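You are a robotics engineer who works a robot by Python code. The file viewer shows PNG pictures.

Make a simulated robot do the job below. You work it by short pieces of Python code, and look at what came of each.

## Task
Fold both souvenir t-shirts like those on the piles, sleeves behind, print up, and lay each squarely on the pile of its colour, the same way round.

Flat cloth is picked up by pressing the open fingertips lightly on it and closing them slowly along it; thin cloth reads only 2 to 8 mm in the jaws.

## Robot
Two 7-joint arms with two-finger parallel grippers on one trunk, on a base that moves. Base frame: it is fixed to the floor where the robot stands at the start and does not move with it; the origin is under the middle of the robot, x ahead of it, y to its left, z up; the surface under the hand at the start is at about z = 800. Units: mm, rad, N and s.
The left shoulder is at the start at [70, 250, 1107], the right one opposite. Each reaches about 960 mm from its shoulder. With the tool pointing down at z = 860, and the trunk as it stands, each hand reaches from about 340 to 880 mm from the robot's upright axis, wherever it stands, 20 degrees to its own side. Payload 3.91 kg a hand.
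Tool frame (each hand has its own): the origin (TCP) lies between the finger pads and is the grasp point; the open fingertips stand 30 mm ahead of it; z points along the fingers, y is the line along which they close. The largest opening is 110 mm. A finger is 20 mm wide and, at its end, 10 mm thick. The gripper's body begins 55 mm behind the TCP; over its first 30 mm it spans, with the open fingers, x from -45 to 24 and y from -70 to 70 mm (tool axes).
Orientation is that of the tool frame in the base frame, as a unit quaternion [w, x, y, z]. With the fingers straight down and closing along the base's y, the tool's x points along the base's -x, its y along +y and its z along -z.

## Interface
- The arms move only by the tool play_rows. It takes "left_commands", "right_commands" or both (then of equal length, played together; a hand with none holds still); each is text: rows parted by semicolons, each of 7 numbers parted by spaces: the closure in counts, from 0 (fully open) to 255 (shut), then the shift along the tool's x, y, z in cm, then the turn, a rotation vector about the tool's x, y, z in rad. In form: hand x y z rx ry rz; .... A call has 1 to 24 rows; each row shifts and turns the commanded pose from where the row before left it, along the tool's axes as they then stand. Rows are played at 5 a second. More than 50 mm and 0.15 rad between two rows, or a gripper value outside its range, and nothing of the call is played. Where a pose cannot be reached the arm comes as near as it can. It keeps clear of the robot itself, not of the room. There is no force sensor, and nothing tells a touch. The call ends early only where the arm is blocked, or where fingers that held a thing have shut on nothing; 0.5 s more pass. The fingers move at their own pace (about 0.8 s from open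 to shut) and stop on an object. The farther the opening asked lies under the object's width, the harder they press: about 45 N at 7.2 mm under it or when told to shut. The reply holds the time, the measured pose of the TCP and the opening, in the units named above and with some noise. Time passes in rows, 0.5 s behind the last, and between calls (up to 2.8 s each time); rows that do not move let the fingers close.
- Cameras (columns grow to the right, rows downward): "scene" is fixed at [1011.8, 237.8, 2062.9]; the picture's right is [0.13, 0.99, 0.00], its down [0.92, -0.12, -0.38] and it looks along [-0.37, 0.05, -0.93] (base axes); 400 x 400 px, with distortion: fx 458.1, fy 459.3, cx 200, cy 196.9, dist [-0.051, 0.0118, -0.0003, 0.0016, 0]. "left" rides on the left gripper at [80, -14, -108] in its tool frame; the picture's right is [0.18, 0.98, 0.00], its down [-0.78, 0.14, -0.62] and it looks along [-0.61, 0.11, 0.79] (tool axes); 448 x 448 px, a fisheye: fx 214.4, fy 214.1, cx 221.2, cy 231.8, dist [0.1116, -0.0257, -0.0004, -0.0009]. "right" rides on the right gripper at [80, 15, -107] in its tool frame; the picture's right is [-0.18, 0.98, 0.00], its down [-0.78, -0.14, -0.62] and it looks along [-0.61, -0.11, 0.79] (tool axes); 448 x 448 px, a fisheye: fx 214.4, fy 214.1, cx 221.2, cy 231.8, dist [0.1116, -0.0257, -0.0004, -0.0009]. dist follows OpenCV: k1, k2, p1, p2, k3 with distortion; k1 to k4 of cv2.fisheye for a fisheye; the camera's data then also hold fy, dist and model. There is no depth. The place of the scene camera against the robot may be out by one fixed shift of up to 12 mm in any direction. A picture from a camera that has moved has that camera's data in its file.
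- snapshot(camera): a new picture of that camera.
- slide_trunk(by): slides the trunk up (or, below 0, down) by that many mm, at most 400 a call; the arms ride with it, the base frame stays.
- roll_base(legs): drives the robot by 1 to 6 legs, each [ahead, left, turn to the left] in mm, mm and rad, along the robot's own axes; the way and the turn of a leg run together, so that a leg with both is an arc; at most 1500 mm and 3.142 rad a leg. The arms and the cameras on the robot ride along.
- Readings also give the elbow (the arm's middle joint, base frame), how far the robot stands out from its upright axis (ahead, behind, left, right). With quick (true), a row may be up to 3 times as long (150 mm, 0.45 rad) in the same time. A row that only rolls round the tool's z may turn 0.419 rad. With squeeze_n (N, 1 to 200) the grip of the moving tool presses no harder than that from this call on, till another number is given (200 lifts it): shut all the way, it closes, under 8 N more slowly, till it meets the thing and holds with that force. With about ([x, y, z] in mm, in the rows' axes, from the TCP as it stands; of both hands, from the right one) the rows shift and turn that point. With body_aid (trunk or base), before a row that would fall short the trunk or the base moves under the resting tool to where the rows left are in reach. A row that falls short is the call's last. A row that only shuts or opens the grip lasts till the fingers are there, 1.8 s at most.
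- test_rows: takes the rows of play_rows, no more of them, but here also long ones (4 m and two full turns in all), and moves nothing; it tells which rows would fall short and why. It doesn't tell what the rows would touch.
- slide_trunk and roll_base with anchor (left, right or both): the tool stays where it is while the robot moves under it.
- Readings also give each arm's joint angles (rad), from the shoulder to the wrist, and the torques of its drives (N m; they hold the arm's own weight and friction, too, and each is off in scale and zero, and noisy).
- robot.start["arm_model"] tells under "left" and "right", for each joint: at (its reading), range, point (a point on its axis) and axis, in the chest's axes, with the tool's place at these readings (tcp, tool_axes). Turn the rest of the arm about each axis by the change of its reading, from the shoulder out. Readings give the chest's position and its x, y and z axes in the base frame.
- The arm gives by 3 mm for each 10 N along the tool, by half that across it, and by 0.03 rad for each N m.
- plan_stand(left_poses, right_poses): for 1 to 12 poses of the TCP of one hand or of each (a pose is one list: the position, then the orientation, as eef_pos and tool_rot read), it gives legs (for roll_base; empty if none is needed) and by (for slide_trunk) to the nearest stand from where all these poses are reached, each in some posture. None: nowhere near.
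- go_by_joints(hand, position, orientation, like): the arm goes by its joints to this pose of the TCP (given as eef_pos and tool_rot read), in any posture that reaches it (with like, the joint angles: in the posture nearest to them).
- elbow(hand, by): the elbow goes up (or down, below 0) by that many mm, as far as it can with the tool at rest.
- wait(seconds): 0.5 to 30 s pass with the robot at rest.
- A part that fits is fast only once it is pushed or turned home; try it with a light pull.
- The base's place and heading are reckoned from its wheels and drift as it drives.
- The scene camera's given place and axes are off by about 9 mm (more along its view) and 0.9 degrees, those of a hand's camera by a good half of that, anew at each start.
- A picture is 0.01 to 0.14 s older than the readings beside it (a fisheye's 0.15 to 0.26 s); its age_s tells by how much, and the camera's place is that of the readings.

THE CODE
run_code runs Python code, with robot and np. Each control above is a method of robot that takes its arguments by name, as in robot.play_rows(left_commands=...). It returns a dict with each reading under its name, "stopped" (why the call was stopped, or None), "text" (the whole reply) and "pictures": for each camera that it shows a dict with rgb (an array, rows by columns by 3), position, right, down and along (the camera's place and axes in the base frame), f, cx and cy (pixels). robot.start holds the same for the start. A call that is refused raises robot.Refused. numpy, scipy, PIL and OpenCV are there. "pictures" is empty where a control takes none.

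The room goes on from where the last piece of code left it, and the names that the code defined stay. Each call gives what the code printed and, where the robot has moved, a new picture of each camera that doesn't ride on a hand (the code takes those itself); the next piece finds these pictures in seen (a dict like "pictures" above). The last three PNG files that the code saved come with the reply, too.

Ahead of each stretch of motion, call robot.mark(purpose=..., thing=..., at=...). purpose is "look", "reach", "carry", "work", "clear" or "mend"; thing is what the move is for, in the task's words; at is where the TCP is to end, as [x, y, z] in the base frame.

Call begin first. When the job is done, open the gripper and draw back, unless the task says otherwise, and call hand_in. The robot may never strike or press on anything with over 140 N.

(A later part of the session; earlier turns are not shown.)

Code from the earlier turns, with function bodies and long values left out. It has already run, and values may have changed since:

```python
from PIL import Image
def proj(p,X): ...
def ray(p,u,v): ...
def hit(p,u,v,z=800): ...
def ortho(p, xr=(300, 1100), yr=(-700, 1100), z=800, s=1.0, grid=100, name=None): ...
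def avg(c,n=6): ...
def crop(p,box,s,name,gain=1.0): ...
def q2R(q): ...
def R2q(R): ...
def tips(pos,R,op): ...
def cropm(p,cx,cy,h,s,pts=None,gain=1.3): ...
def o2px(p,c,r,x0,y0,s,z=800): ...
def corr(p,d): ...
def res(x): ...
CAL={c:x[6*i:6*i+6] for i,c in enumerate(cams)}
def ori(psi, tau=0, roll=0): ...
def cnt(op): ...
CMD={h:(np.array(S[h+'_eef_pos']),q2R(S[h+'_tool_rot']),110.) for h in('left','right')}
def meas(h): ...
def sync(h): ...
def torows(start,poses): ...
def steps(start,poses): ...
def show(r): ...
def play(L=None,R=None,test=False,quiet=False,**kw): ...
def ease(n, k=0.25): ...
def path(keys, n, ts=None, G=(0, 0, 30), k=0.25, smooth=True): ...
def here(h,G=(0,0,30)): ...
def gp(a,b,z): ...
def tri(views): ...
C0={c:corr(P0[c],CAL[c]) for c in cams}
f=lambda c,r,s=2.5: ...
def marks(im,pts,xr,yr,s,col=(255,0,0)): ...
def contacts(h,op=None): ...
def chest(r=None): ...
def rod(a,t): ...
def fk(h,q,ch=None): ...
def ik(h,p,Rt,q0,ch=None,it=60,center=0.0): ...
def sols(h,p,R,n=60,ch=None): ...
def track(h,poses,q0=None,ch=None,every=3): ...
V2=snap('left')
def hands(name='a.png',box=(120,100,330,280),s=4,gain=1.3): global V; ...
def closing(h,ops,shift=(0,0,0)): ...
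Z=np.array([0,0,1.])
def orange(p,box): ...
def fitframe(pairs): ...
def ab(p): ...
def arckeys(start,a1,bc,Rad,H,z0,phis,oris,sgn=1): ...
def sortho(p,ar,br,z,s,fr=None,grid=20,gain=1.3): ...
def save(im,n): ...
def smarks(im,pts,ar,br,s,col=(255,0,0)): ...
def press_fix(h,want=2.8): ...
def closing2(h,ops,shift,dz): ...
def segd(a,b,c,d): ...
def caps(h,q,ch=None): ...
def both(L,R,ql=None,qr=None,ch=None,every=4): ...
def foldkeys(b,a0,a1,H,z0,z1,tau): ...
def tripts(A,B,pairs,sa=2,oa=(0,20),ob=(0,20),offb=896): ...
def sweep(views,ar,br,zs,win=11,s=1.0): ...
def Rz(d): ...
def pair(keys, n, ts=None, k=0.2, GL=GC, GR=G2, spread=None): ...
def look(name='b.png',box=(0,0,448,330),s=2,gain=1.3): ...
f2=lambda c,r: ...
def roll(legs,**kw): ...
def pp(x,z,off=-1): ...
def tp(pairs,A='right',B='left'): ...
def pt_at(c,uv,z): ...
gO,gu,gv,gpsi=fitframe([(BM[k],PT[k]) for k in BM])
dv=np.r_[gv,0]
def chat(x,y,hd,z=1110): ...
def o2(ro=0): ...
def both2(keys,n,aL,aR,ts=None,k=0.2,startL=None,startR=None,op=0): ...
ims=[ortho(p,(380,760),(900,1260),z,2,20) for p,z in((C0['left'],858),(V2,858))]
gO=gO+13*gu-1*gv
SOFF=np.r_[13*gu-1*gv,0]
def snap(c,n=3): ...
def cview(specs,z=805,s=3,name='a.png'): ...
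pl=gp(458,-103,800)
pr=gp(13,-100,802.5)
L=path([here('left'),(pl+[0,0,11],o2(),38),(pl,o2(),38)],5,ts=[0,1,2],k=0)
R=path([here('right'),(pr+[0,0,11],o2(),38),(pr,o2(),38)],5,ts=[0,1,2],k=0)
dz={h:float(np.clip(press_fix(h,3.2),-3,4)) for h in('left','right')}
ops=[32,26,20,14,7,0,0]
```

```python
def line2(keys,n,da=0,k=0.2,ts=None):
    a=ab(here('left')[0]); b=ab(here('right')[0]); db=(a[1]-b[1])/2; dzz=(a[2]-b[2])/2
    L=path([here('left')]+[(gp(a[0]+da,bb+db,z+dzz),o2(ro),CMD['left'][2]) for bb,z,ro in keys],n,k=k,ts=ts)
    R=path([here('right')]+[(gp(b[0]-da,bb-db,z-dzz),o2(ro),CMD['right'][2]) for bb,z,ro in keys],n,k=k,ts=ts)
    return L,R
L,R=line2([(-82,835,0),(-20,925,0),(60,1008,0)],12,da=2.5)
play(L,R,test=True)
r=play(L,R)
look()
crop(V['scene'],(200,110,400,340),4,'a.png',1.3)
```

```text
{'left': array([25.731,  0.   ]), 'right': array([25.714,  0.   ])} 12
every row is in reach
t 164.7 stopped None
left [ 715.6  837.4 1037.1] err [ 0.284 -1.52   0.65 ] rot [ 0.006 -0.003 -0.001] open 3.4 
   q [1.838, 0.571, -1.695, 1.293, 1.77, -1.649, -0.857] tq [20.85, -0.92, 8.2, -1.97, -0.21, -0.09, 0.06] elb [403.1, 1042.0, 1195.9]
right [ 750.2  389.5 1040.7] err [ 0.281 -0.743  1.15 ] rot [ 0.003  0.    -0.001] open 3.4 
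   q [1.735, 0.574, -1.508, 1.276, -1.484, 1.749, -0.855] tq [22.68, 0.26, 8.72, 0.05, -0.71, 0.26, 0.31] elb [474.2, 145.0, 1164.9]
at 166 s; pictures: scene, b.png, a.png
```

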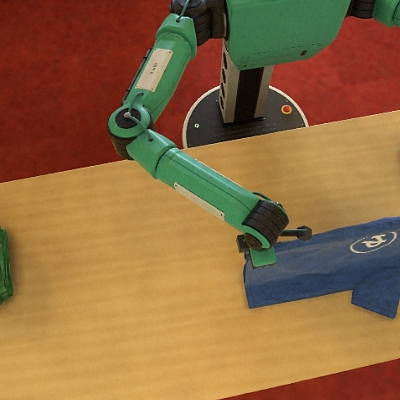

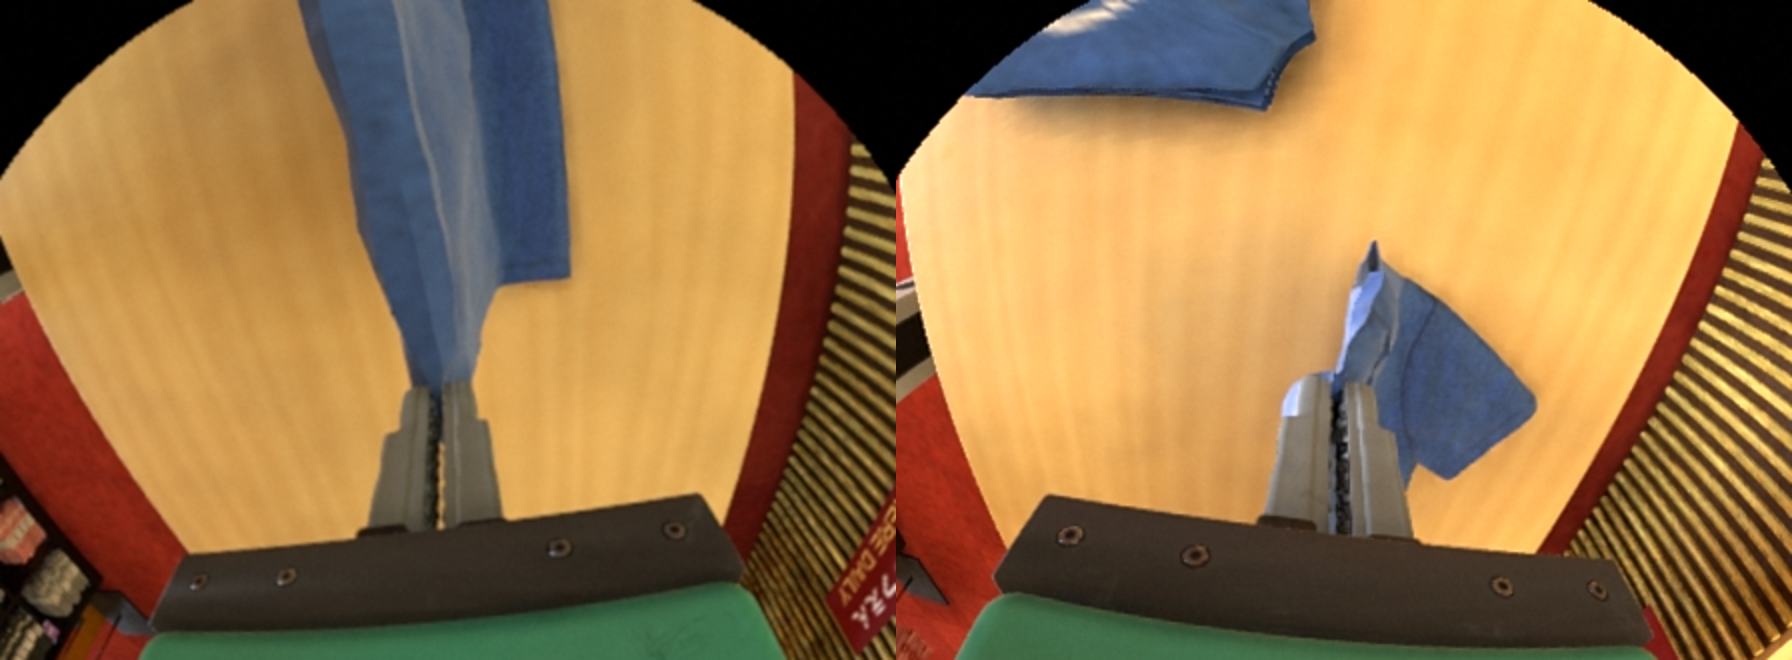

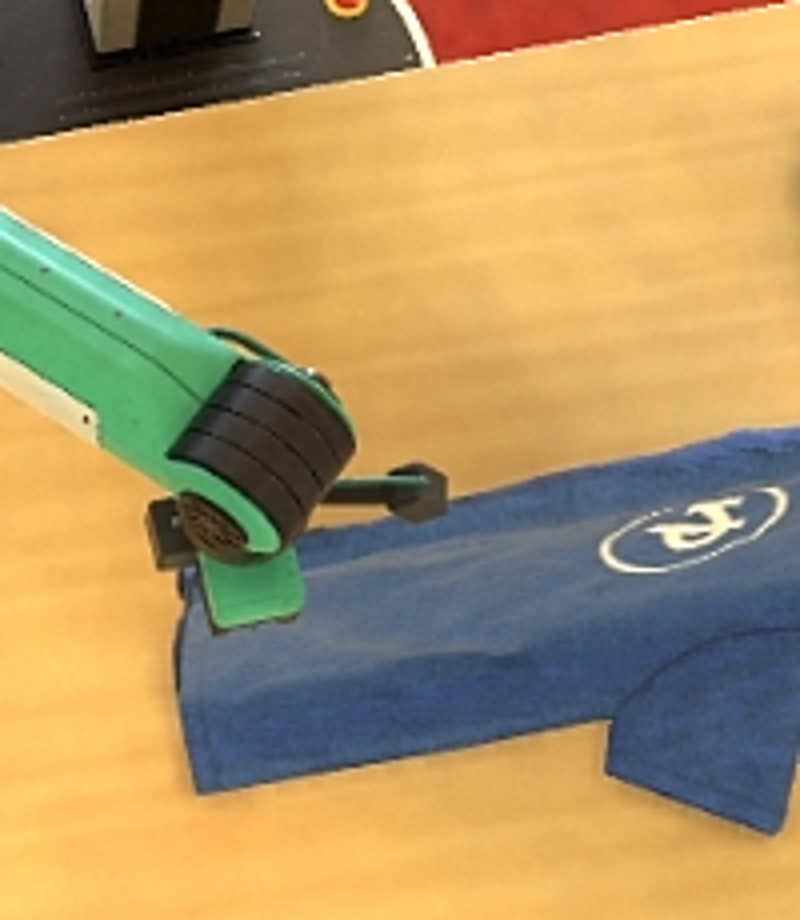

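```python
L,R=line2([(35,992,6),(-20,953,14),(-62,904,20),(-150,856,22),(-195,821,24)],16,k=0.15)
play(L,R,test=True); both(L,R,every=15)
r=play(L,R)
look()
save(sortho(V['scene'],(-30,540),(-300,300),808,1.8),'a.png')
```

```text
{'left': array([23.876,  0.061]), 'right': array([23.876,  0.061])} 16
every row is in reach
0 [ 1.83  0.6  -1.69  1.34  1.75 -1.62 -0.84] [ 1.76  0.59 -1.56  1.32 -1.47  1.69 -0.83] [np.float64(0.0), np.float64(0.0)] 288 ('wrist', 'cam')
15 [ 1.38  1.05 -1.69  2.45  0.87 -1.41 -0.1 ] [ 1.44  1.03 -1.73  2.44 -2.25  1.4  -0.08] [np.float64(0.0), np.float64(0.0)] 289 ('wrist', 'cam')
t 169.3 stopped None
left [449.1 819.1 847.4] err [ 0.326 -1.05   0.544] rot [0.    0.001 0.002] open 3.4 
   q [1.607, 1.012, -1.934, 2.452, 0.894, -1.325, -0.003] tq [12.43, 0.49, 6.4, 1.87, -0.38, -0.17, 0.02] elb [286.1, 1163.9, 1109.0]
right [483.7 371.4 850.1] err [ 0.323 -0.073  0.144] rot [ 0.001  0.001 -0.001] open 3.4 
   q [1.407, 1.045, -1.698, 2.449, -2.251, 1.412, -0.091] tq [11.06, 2.22, 6.9, 3.31, -0.96, 0.33, 0.33] elb [355.7, 1.1, 1069.9]
at 170 s; pictures: scene, b.png, a.png
```

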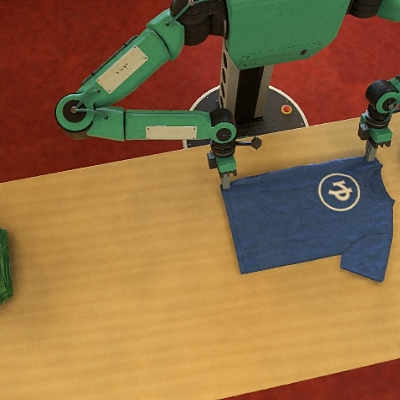

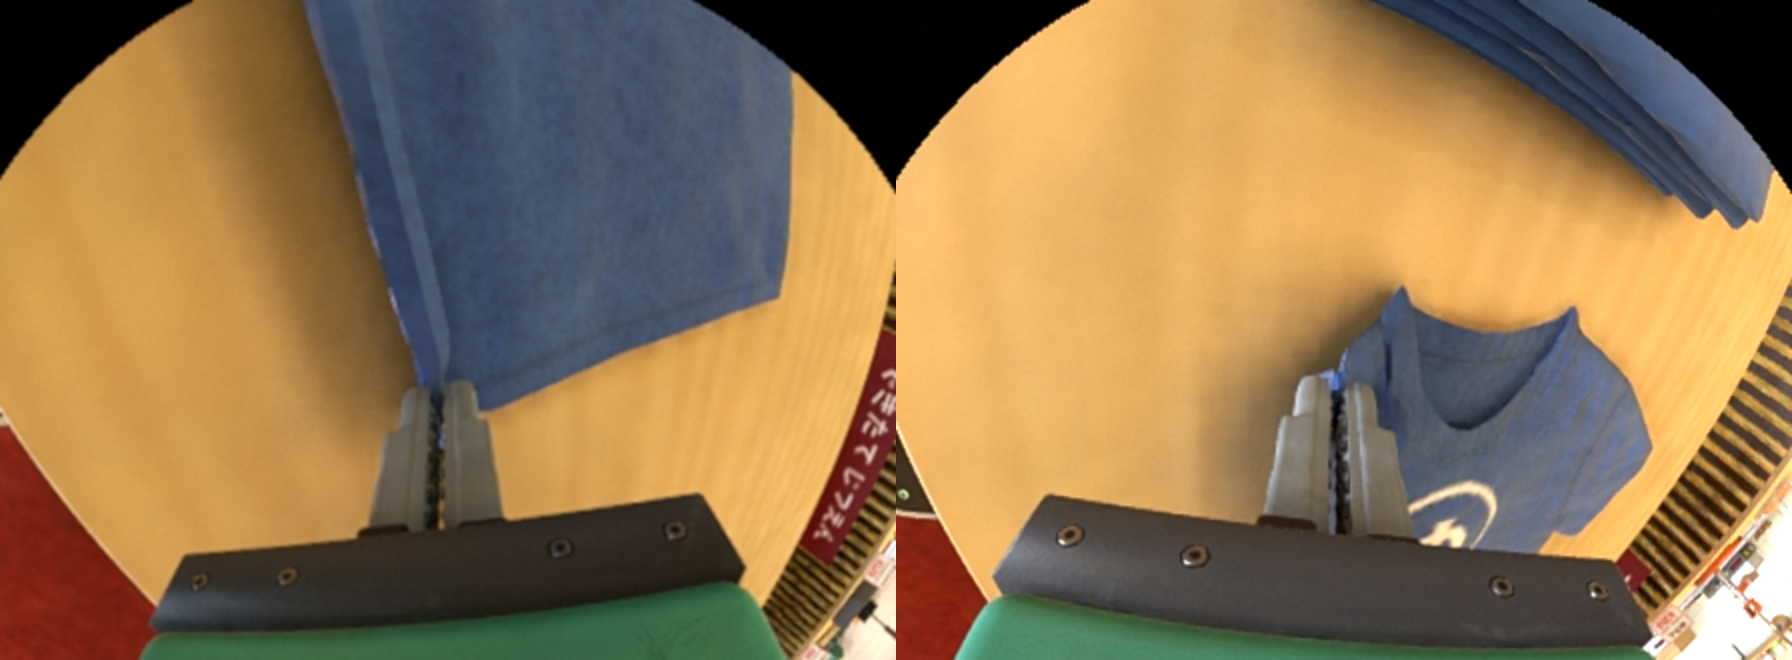

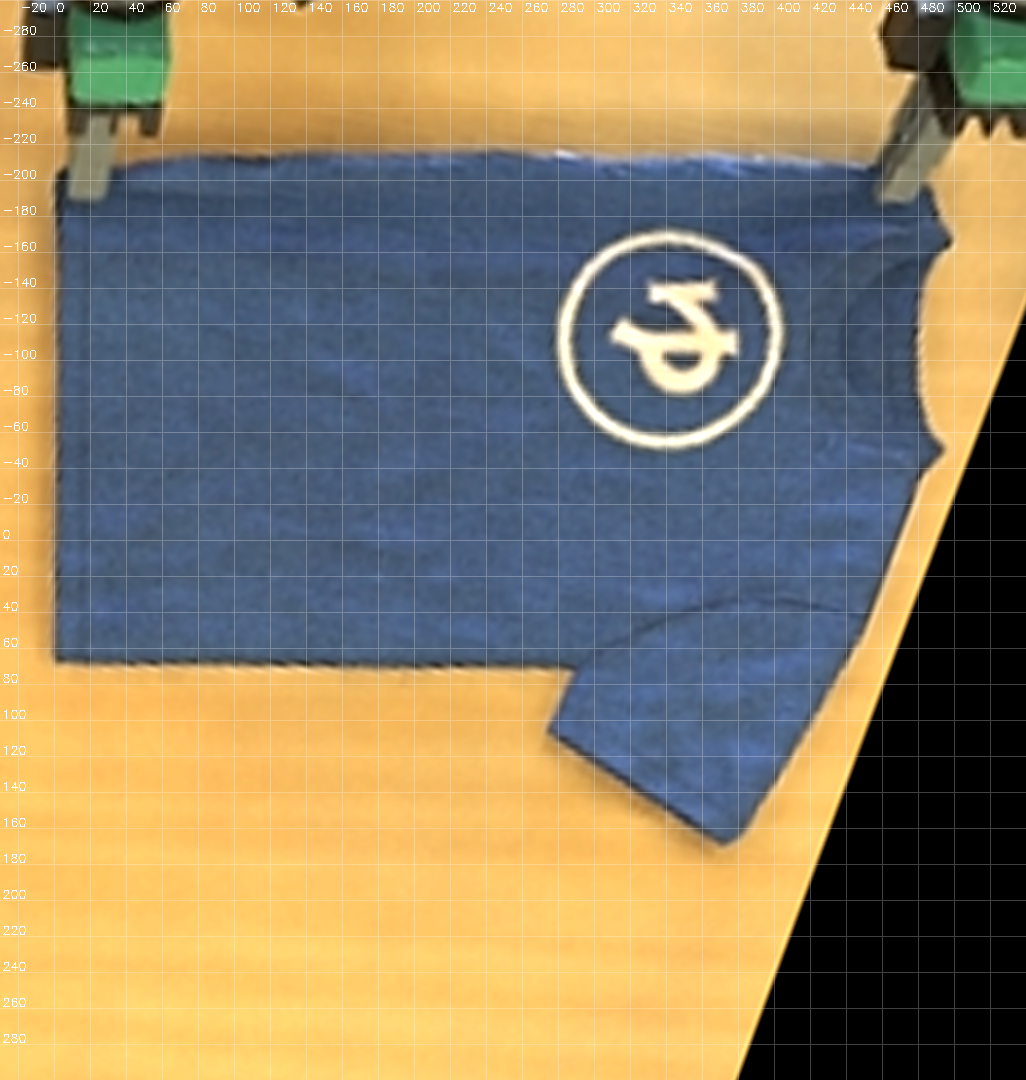

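```python
def g2(a,b): return gO+a*gu+b*gv
L,R=line2([(-198,815,24)],2,da=-2,k=0)
L=[L[0],(L[1][0],L[1][1],12),(L[1][0]+Z*1.5,L[1][1],24)]; R=[R[0],(R[1][0],R[1][1],12),(R[1][0]+Z*1.5,R[1][1],24)]
robot.mark(purpose='clear',thing='blue t-shirt, near fold',at=list(L[-1][0]+Z*40))
r=play(L,R,quiet=True)
a=here('left'); b=here('right')
L=path([a,(gp(464,-208,838),o2(15),28),(gp(462,-185,870),o2(6),34),(gp(460,-70,872),o2(),38),(gp(457,-11,836),o2(),38)],12,ts=[0,1,2,4,5.5],k=0.12)
R=path([b,(gp(8,-205,840),o2(15),28),(gp(10,-185,872),o2(6),34),(gp(12,-70,872),o2(),38),(gp(14,-14,836),o2(),38)],12,ts=[0,1,2,4,5.5],k=0.12)
play(L,R,test=True)
robot.mark(purpose='reach',thing='blue t-shirt, both ends of the far fold line',at=list(L[-1][0]-Z*34))
r=play(L,R)
look()
save(sortho(V['scene'],(-30,540),(-260,200),808,1.8),'c.png')
cview([('right',(-40,160),(-230,100)),('left',(340,560),(-230,100))],s=2.6)
```

```text
{'left': array([33.935,  0.079]), 'right': array([34.481,  0.079])} 12
every row is in reach
t 173.9 stopped None
left [646.8 829.5 867. ] err [ 0.567 -1.047  1.   ] rot [ 0.007  0.002 -0.002] open 38.4 
   q [1.646, 0.696, -1.808, 1.613, 1.614, -1.381, -0.668] tq [18.83, -0.45, 8.46, -0.89, -0.08, 0.02, 0.03] elb [382.8, 1083.1, 1130.0]
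right [674.1 387.5 866.5] err [-0.26 -0.93  0.5 ] rot [ 0.    -0.003  0.002] open 38.0 
   q [1.508, 0.728, -1.613, 1.63, -1.627, 1.487, -0.663] tq [19.32, 0.31, 9.1, 1.46, -0.64, 0.13, 0.33] elb [446.8, 92.9, 1089.8]
at 174 s; pictures: scene, b.png, c.png, a.png
```

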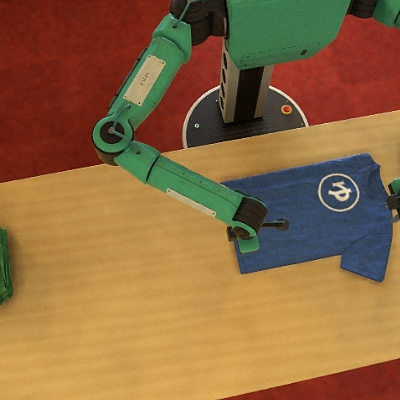

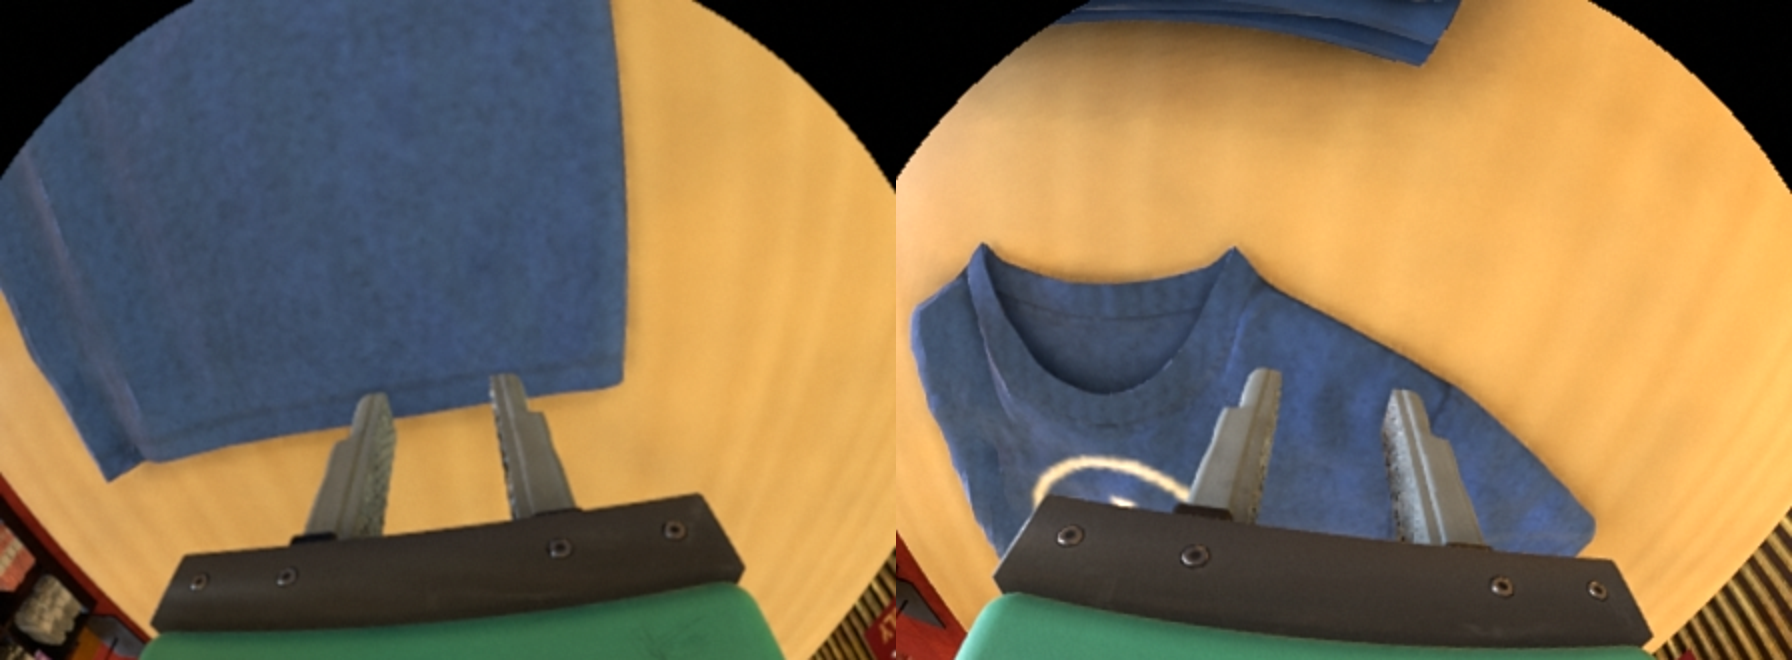

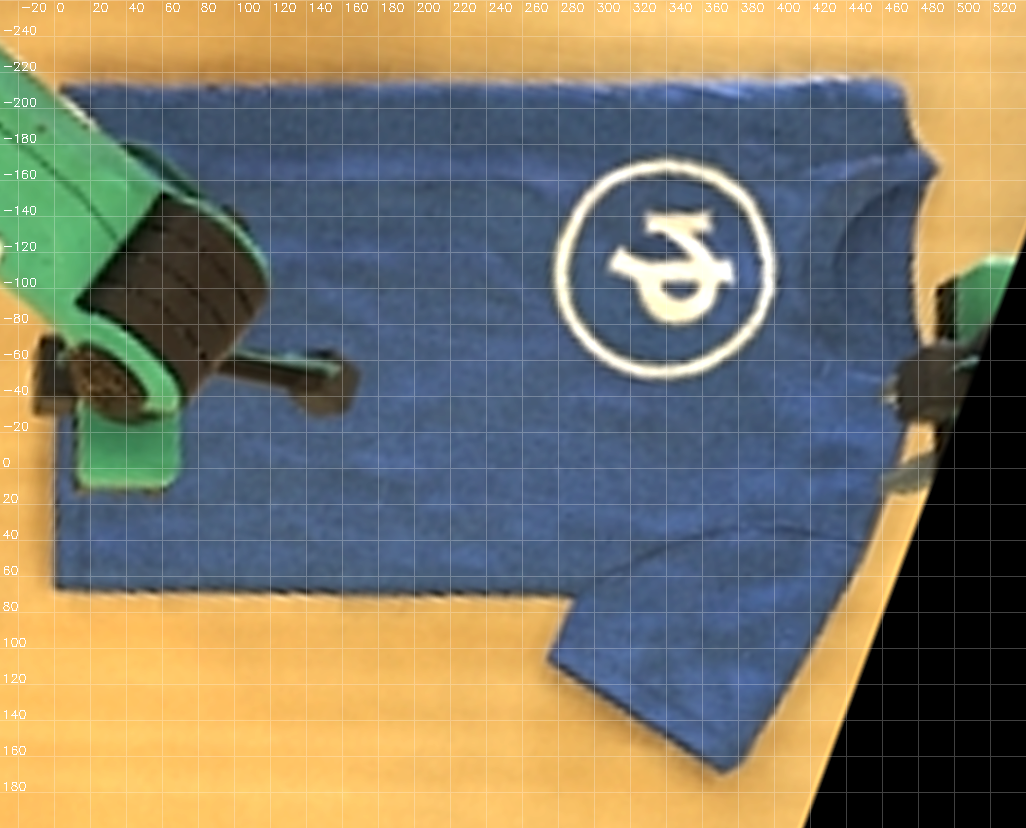

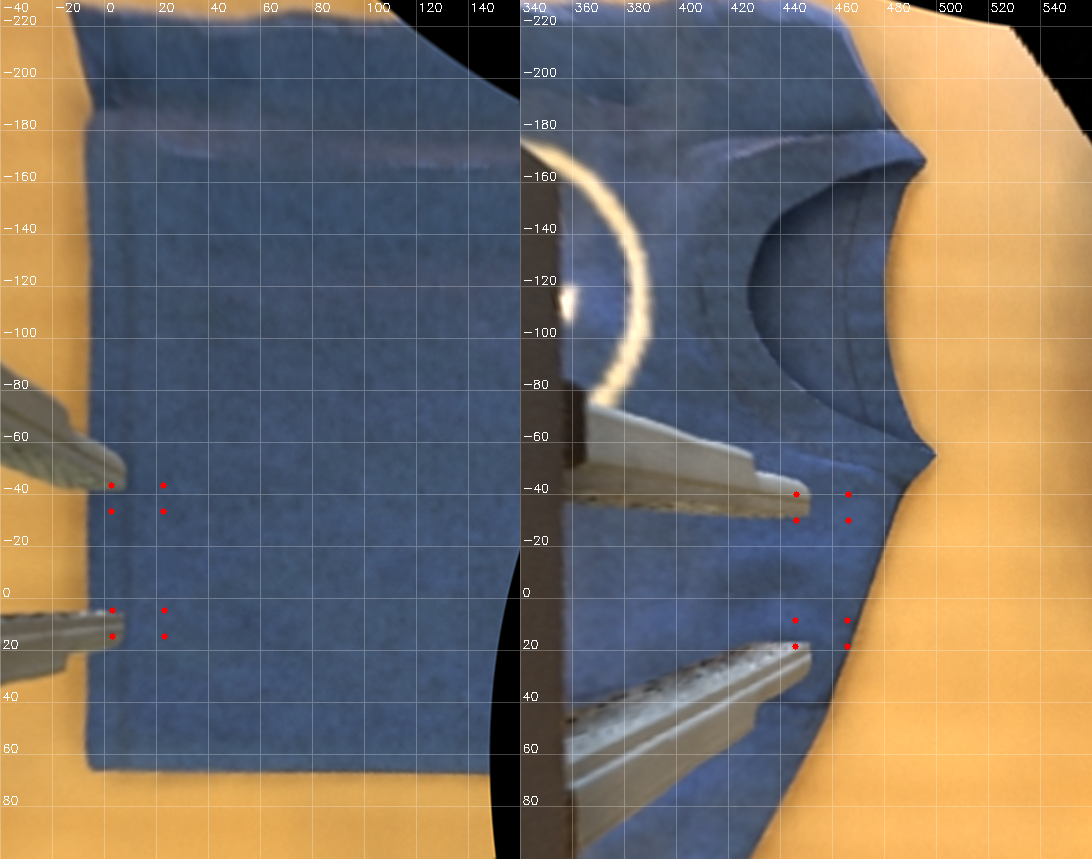

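```python
pl=gp(456,-13,799.7); pr=gp(12,-16,802.7)
L=path([here('left'),(pl+[0,0,11],o2(),38),(pl,o2(),38)],5,ts=[0,1,2],k=0)
R=path([here('right'),(pr+[0,0,11],o2(),38),(pr,o2(),38)],5,ts=[0,1,2],k=0)
r=play(L,R)
dz={h:float(np.clip(press_fix(h,3.2),-3,4)) for h in('left','right')}; print(dz)
ops=[32,26,20,14,7,0,0]
robot.mark(purpose='work',thing='blue t-shirt: fold the far side and sleeve under',at=list(gp(458,-18,845)))
r=play(closing2('left',ops,-dv*15,dz['left']),closing2('right',ops,-dv*15,dz['right']))
if min(r['left_opening'],r['right_opening'])>2:
    L,R=line2([(-42,838,0),(-98,922,0),(-190,980,0)],12,da=2.5)
    r=play(L,R)
look()
crop(V['scene'],(200,110,400,340),4,'a.png',1.3)
```

```text
t 175.5 stopped None
left [644.6 827.9 832.8] err [ 0.292 -1.509  3.1  ] rot [ 0.003  0.    -0.002] open 37.2 
   q [1.611, 0.686, -1.843, 1.602, 1.59, -1.325, -0.663] tq [17.24, -1.26, 7.15, -0.54, 0.04, -0.01, 0.04] elb [386.0, 1079.8, 1115.1]
right [672.7 385.9 836.2] err [ 0.195 -0.395  3.5  ] rot [ 0.    -0.006 -0.001] open 38.0 
   q [1.473, 0.726, -1.634, 1.623, -1.658, 1.442, -0.665] tq [16.12, 0.56, 7.19, 1.16, -0.6, -0.06, 0.41] elb [446.1, 93.1, 1076.1]
{'left': -0.09999999999997744, 'right': 0.3000000000001135}
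t 177.2 stopped None
left [630.4 826.9 832.6] err [ 1.054 -1.455  3.   ] rot [-0.001 -0.007 -0.002] open 3.0 
   q [1.611, 0.714, -1.841, 1.662, 1.573, -1.318, -0.628] tq [15.53, 0.31, 6.28, 0.12, 0.28, -0.23, 0.07] elb [379.2, 1089.0, 1114.9]
right [657.8 384.8 836.3] err [ 0.257 -0.441  3.3  ] rot [ 0.003 -0.008  0.002] open 3.4 
   q [1.47, 0.752, -1.634, 1.681, -1.667, 1.438, -0.635] tq [16.6, 2.65, 7.44, 1.41, -0.3, 0.5, 0.37] elb [440.1, 84.0, 1076.1]
t 180.2 stopped None
left [ 469.7  818.  1008.7] err [ 0.634 -1.574  0.4  ] rot [-0.001 -0.001 -0.002] open 3.0 
   q [1.929, 0.942, -1.709, 2.175, 1.824, -1.576, -0.354] tq [13.38, -5.21, 7.32, -3.16, -0.02, -0.2, 0.06] elb [295.9, 1147.0, 1191.8]
right [ 497.8  370.3 1012.4] err [ 0.185 -1.173  0.7  ] rot [ 0.002 -0.004  0.003] open 3.4 
   q [1.74, 0.967, -1.473, 2.187, -1.363, 1.702, -0.333] tq [13.26, -1.99, 7.47, -1.05, -0.57, 0.54, 0.34] elb [380.1, 21.1, 1150.0]
at 181 s; pictures: scene, b.png, a.png
```

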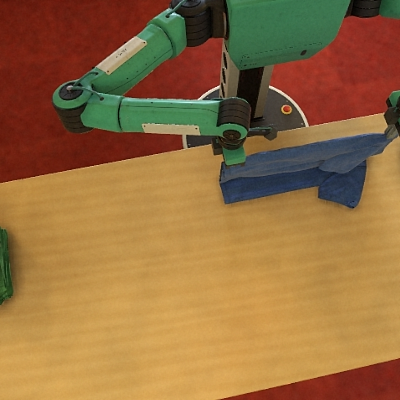

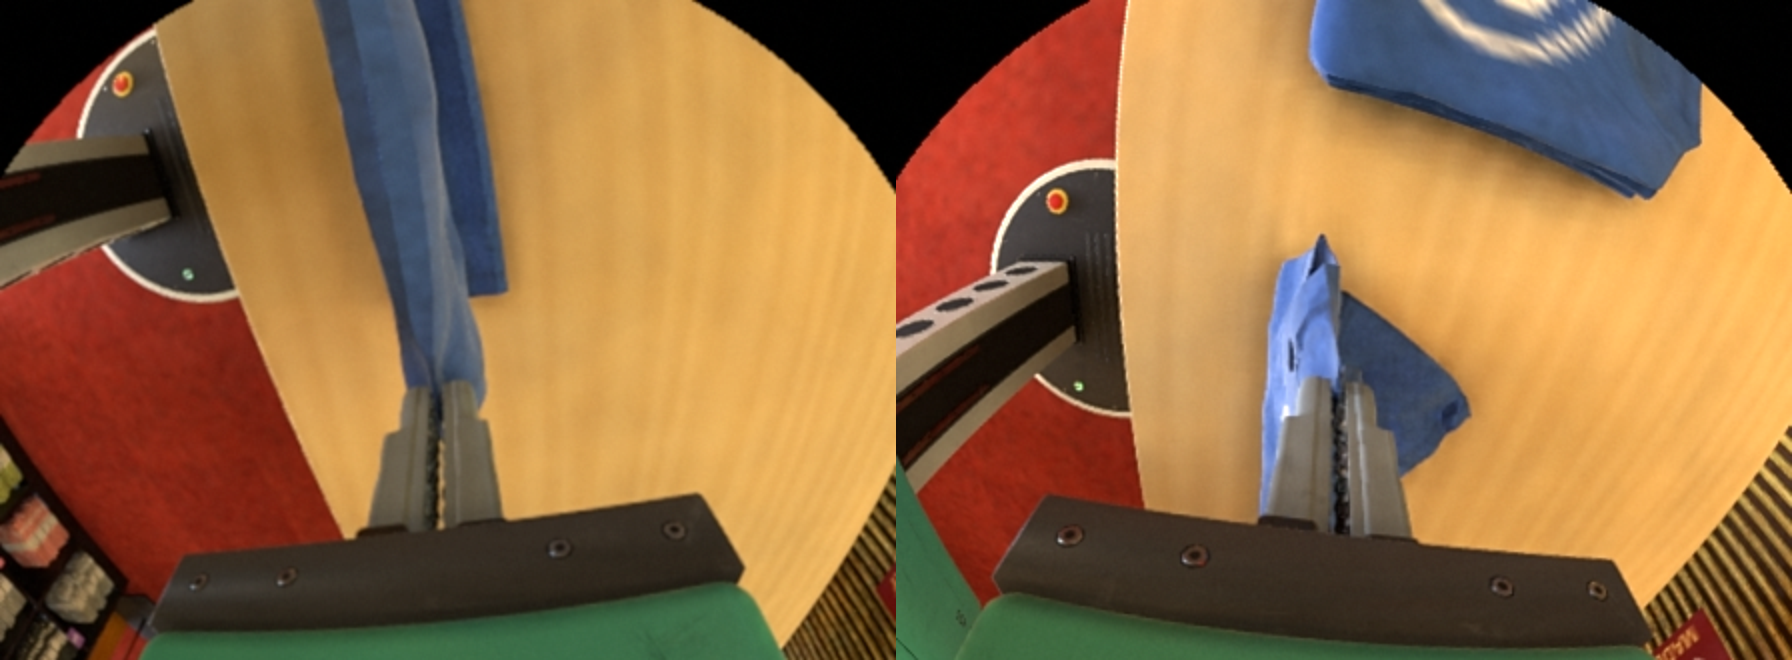

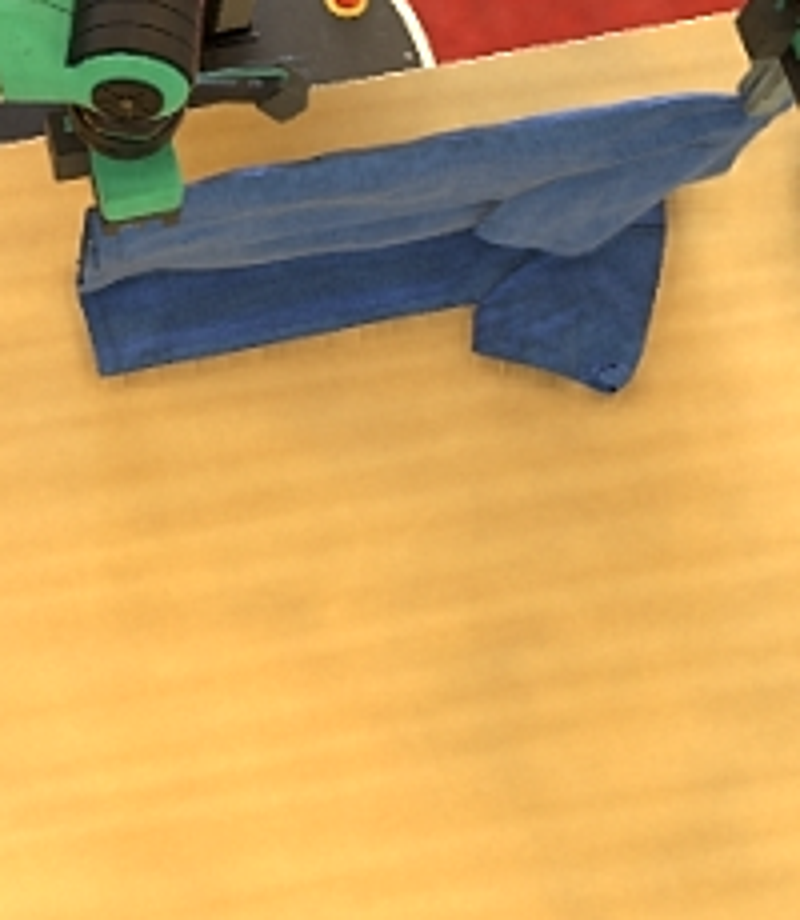

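```python
L,R=line2([(-152,958,-8),(-102,893,-16),(-57,862,-22),(-28,836,-24),(-19,818,-25)],14,k=0.15)
play(L,R,test=True)
r=play(L,R)
look()
save(sortho(V['scene'],(-30,540),(-260,60),812,2.2),'a.png')
```

```text
{'left': array([20.531,  0.061]), 'right': array([20.531,  0.061])} 14
every row is in reach
t 184.6 stopped None
left [652.4 831.3 844.7] err [ 0.109 -1.177  1.211] rot [ 0.004 -0.006 -0.   ] open 3.0 
   q [1.574, 0.532, -1.819, 1.239, 1.922, -1.672, -0.892] tq [21.55, 1.02, 7.85, -0.91, 0.24, -0.3, 0.09] elb [423.1, 1031.0, 1104.0]
right [680.5 383.9 847.5] err [-0.339 -0.476  0.611] rot [ 0.005 -0.001 -0.002] open 3.4 
   q [1.468, 0.567, -1.62, 1.257, -1.34, 1.772, -0.862] tq [23.1, 1.98, 8.29, 1.08, -0.37, 0.5, 0.32] elb [477.9, 148.1, 1071.1]
at 185 s; pictures: scene, b.png, a.png
```

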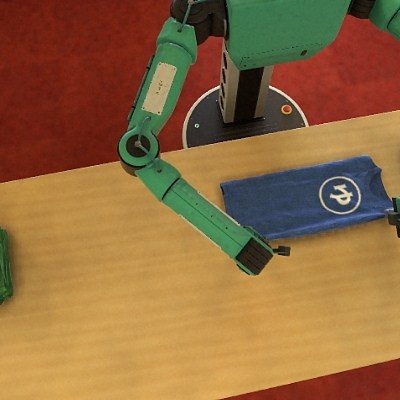

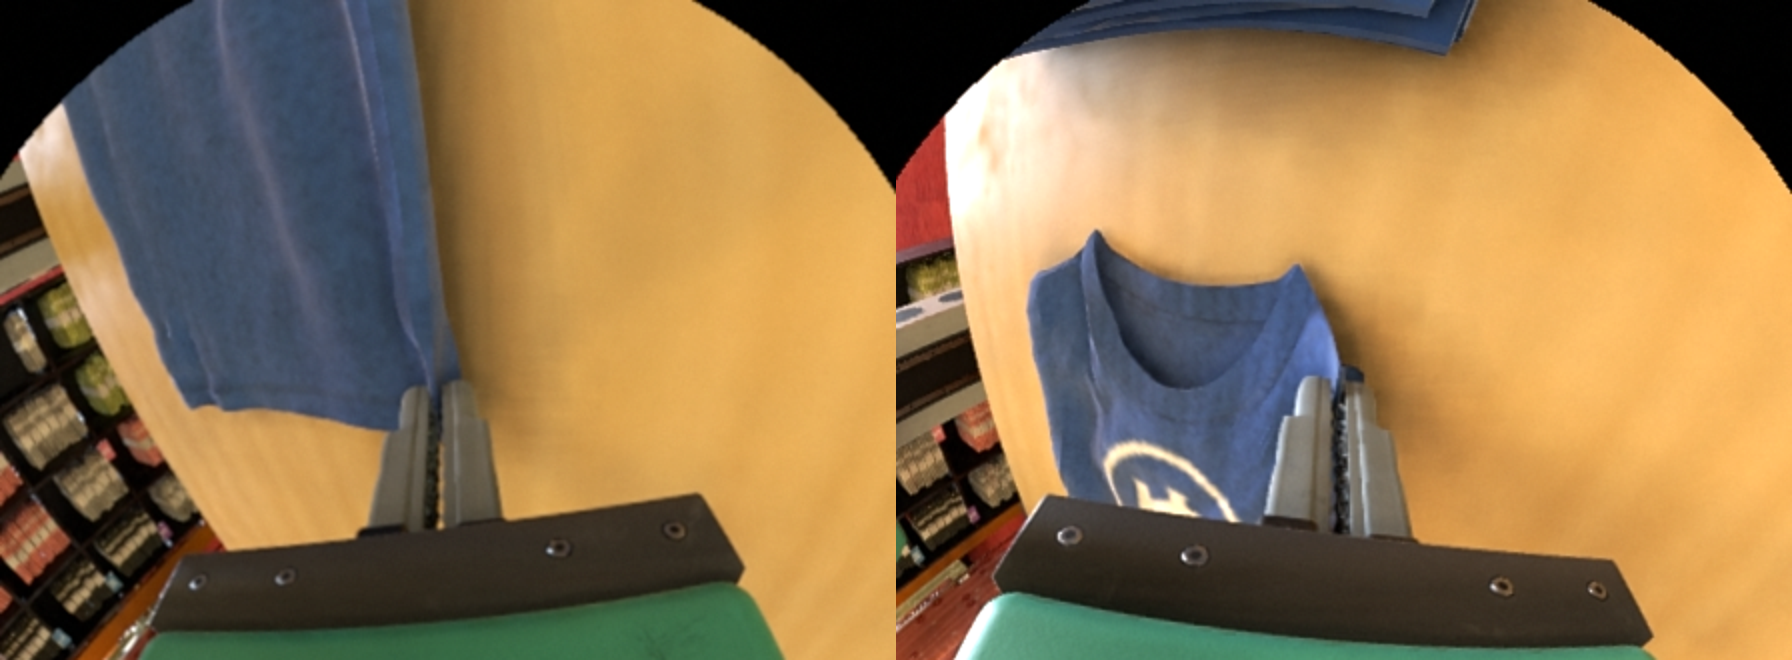

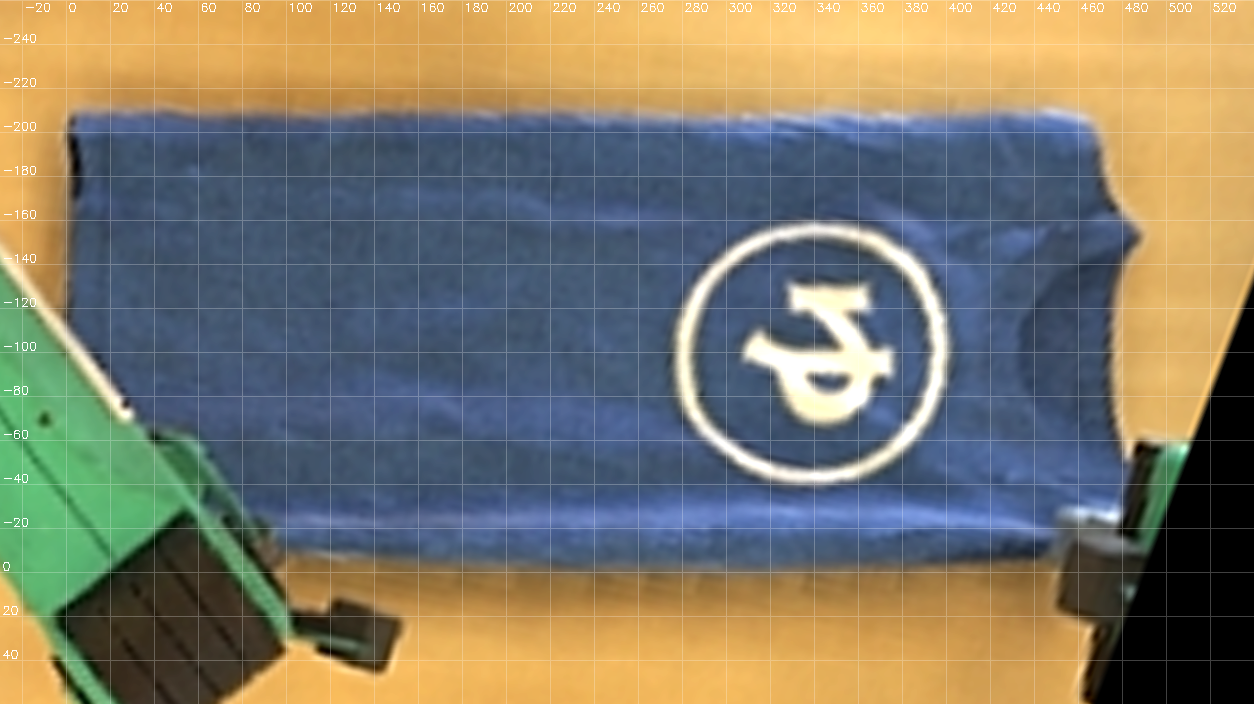

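```python
for uv in((738,600),(772,585),(865,575),(890,470),(815,545)): print(uv,hit(V2,uv[0]/2,uv[1]/2,0).round(0),hit(V2,uv[0]/2,uv[1]/2,800).round(0))
a=np.hstack([ortho(p,(-700,900),(500,2300),0,0.45,200) for p in(C0['left'],V2)]); save(a,'a.png')
L0,R0_=line2([(-20,815,-25)],1,da=-2,k=0)
Lr=[L0[0],(L0[0][0],L0[0][1],12),(L0[0][0]+Z*1.5,L0[0][1],24)]; Rr=[R0_[0],(R0_[0][0],R0_[0][1],12),(R0_[0][0]+Z*1.5,R0_[0][1],24)]
sl=(Lr[-1][0]+Lr[-1][1][:,2]*30,Lr[-1][1],24); sr=(Rr[-1][0]+Rr[-1][1][:,2]*30,Rr[-1][1],24)
oLn=ori(gpsi,0); oRf=ori(gpsi-180,0)
L=path([sl,(gp(462,-8,842),o2(-17),28),(gp(440,-30,885),ori(gpsi-75,0,-6),34),(gp(290,-165,888),ori(gpsi-14,0),42),(gp(234,-190,845),oLn,42)],17,ts=[0,1,2.2,6,7.3],k=0.1)
R=path([sr,(gp(10,-10,844),o2(-17),28),(gp(30,-5,885),ori(gpsi-105,0,-6),34),(gp(185,-15,888),ori(gpsi-166,0),42),(gp(234,-20,845),oRf,42)],17,ts=[0,1,2.2,6,7.3],k=0.1)
play(Lr+L,Rr+R,test=True); ql,qr=both(L,R,every=4)
```

```text
(738, 600) [ 840. 6601.    0.] [ 461. 1738.  800.]
(772, 585) [ 395. 5615.    0.] [ 363. 1520.  800.]
(865, 575) [-546. 5289.    0.] [ 155. 1448.  800.]
(890, 470) [-289. 2790.    0.] [212. 896. 800.]
(815, 545) [  41. 4089.    0.] [ 285. 1183.  800.]
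{'left': array([29.38 ,  0.129]), 'right': array([26.334,  0.129])} 20
every row is in reach
0 [ 1.56  0.54 -1.8   1.23  1.9  -1.67 -0.9 ] [ 1.5   0.56 -1.67  1.26 -1.33  1.74 -0.86] [np.float64(0.0), np.float64(0.0)] 286 ('wrist', 'cam')
4 [ 1.66  0.68 -1.72  1.56  1.76 -1.54 -0.48] [ 1.66  0.64 -1.72  1.48 -1.38  1.55 -0.52] [np.float64(0.0), np.float64(0.0)] 274 ('wrist', 'cam')
8 [ 1.67  0.67 -1.7   1.82  1.69 -1.48  0.3 ] [ 1.69  0.55 -1.74  1.52 -1.41  1.47  0.12] [np.float64(0.0), np.float64(0.0)] 173 ('body', 'body')
12 [ 1.69  0.52 -1.7   1.99  1.64 -1.46  1.13] [ 1.7   0.38 -1.76  1.5  -1.43  1.44  0.78] [np.float64(0.0), np.float64(0.0)] 56 ('body', 'body')
16 [ 1.63  0.34 -1.74  1.97  1.56 -1.41  1.63] [ 1.64  0.24 -1.78  1.43 -1.48  1.39  1.17] [np.float64(0.0), np.float64(0.0)] 61 ('wrist', 'fore')
at 185 s; pictures: scene, a.png
```

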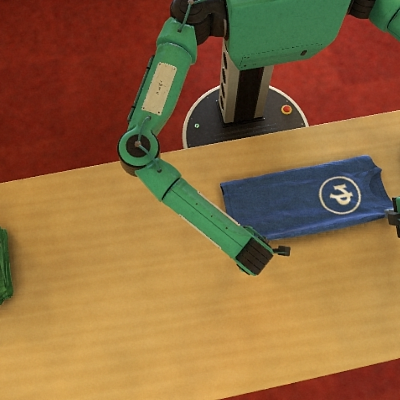

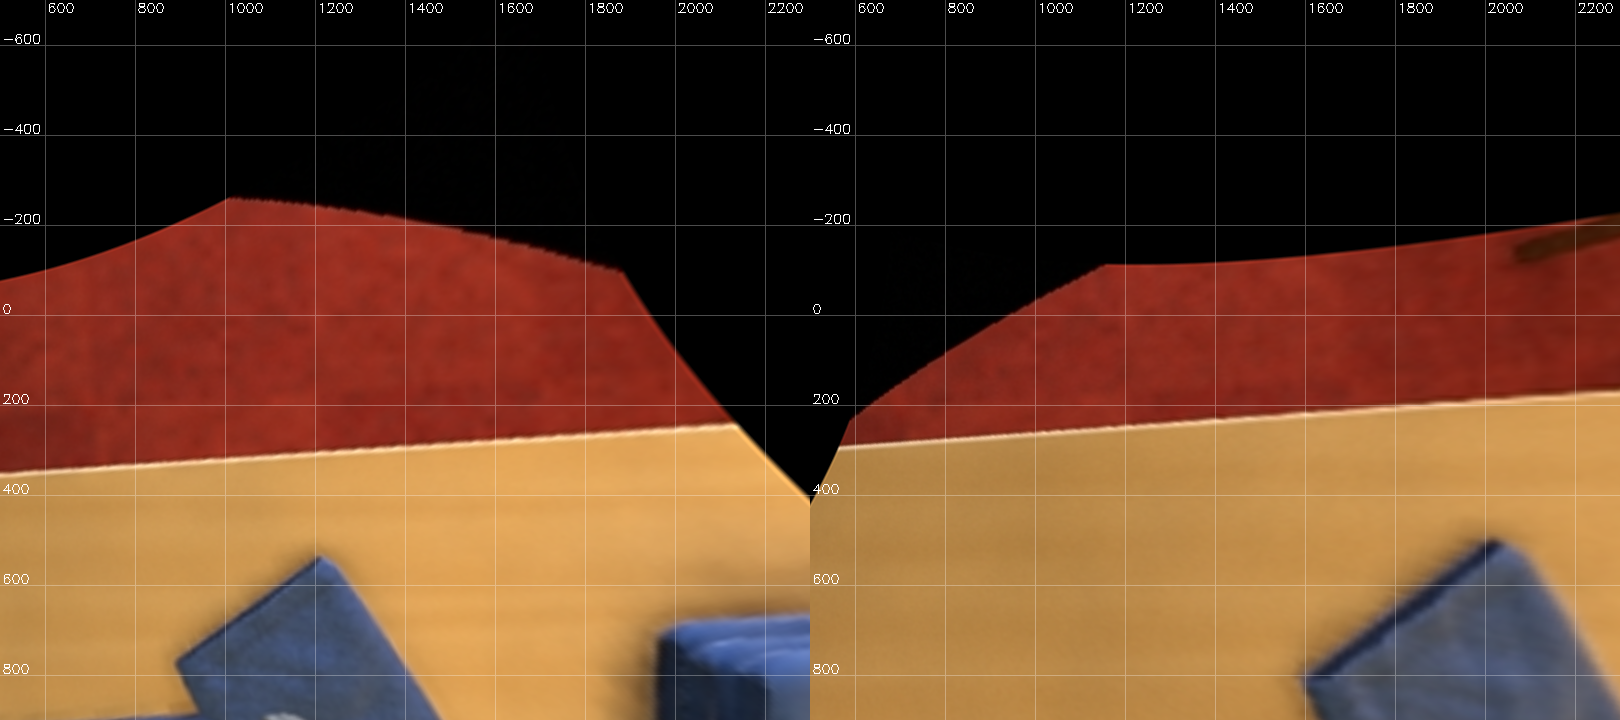

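```python
robot.mark(purpose='clear',thing='blue t-shirt, far fold',at=list(L[3][0]))
r=play(Lr,Rr,quiet=True)
robot.mark(purpose='reach',thing='blue t-shirt, both edges at the middle',at=list(L[-1][0]-Z*40))
r=play(L,R)
look()
save(sortho(V['scene'],(-30,540),(-260,60),812,2.2),'c.png')
cview([('left',(100,380),(-250,40)),('right',(100,380),(-250,40))],z=814,s=2.8)
```

```text
t 194.6 stopped None
left [483.8 593.8 874.8] err [ 0.459 -1.724 -0.2  ] rot [ 0.     0.    -0.002] open 40.7 
   q [1.766, 0.3, -1.885, 1.976, 1.644, -1.265, 1.632] tq [17.17, 1.31, 8.13, -0.86, 0.0, 0.05, 0.04] elb [455.9, 946.9, 1177.1]
right [653.3 607.  876.8] err [ 0.379 -0.465  1.8  ] rot [0.002 0.002 0.004] open 40.3 
   q [1.56, 0.267, -1.653, 1.445, -1.573, 1.484, 1.178] tq [21.7, 0.12, 9.66, 0.5, -0.53, 0.14, 0.37] elb [514.1, 263.0, 1101.8]
at 195 s; pictures: scene, b.png, c.png, a.png
```

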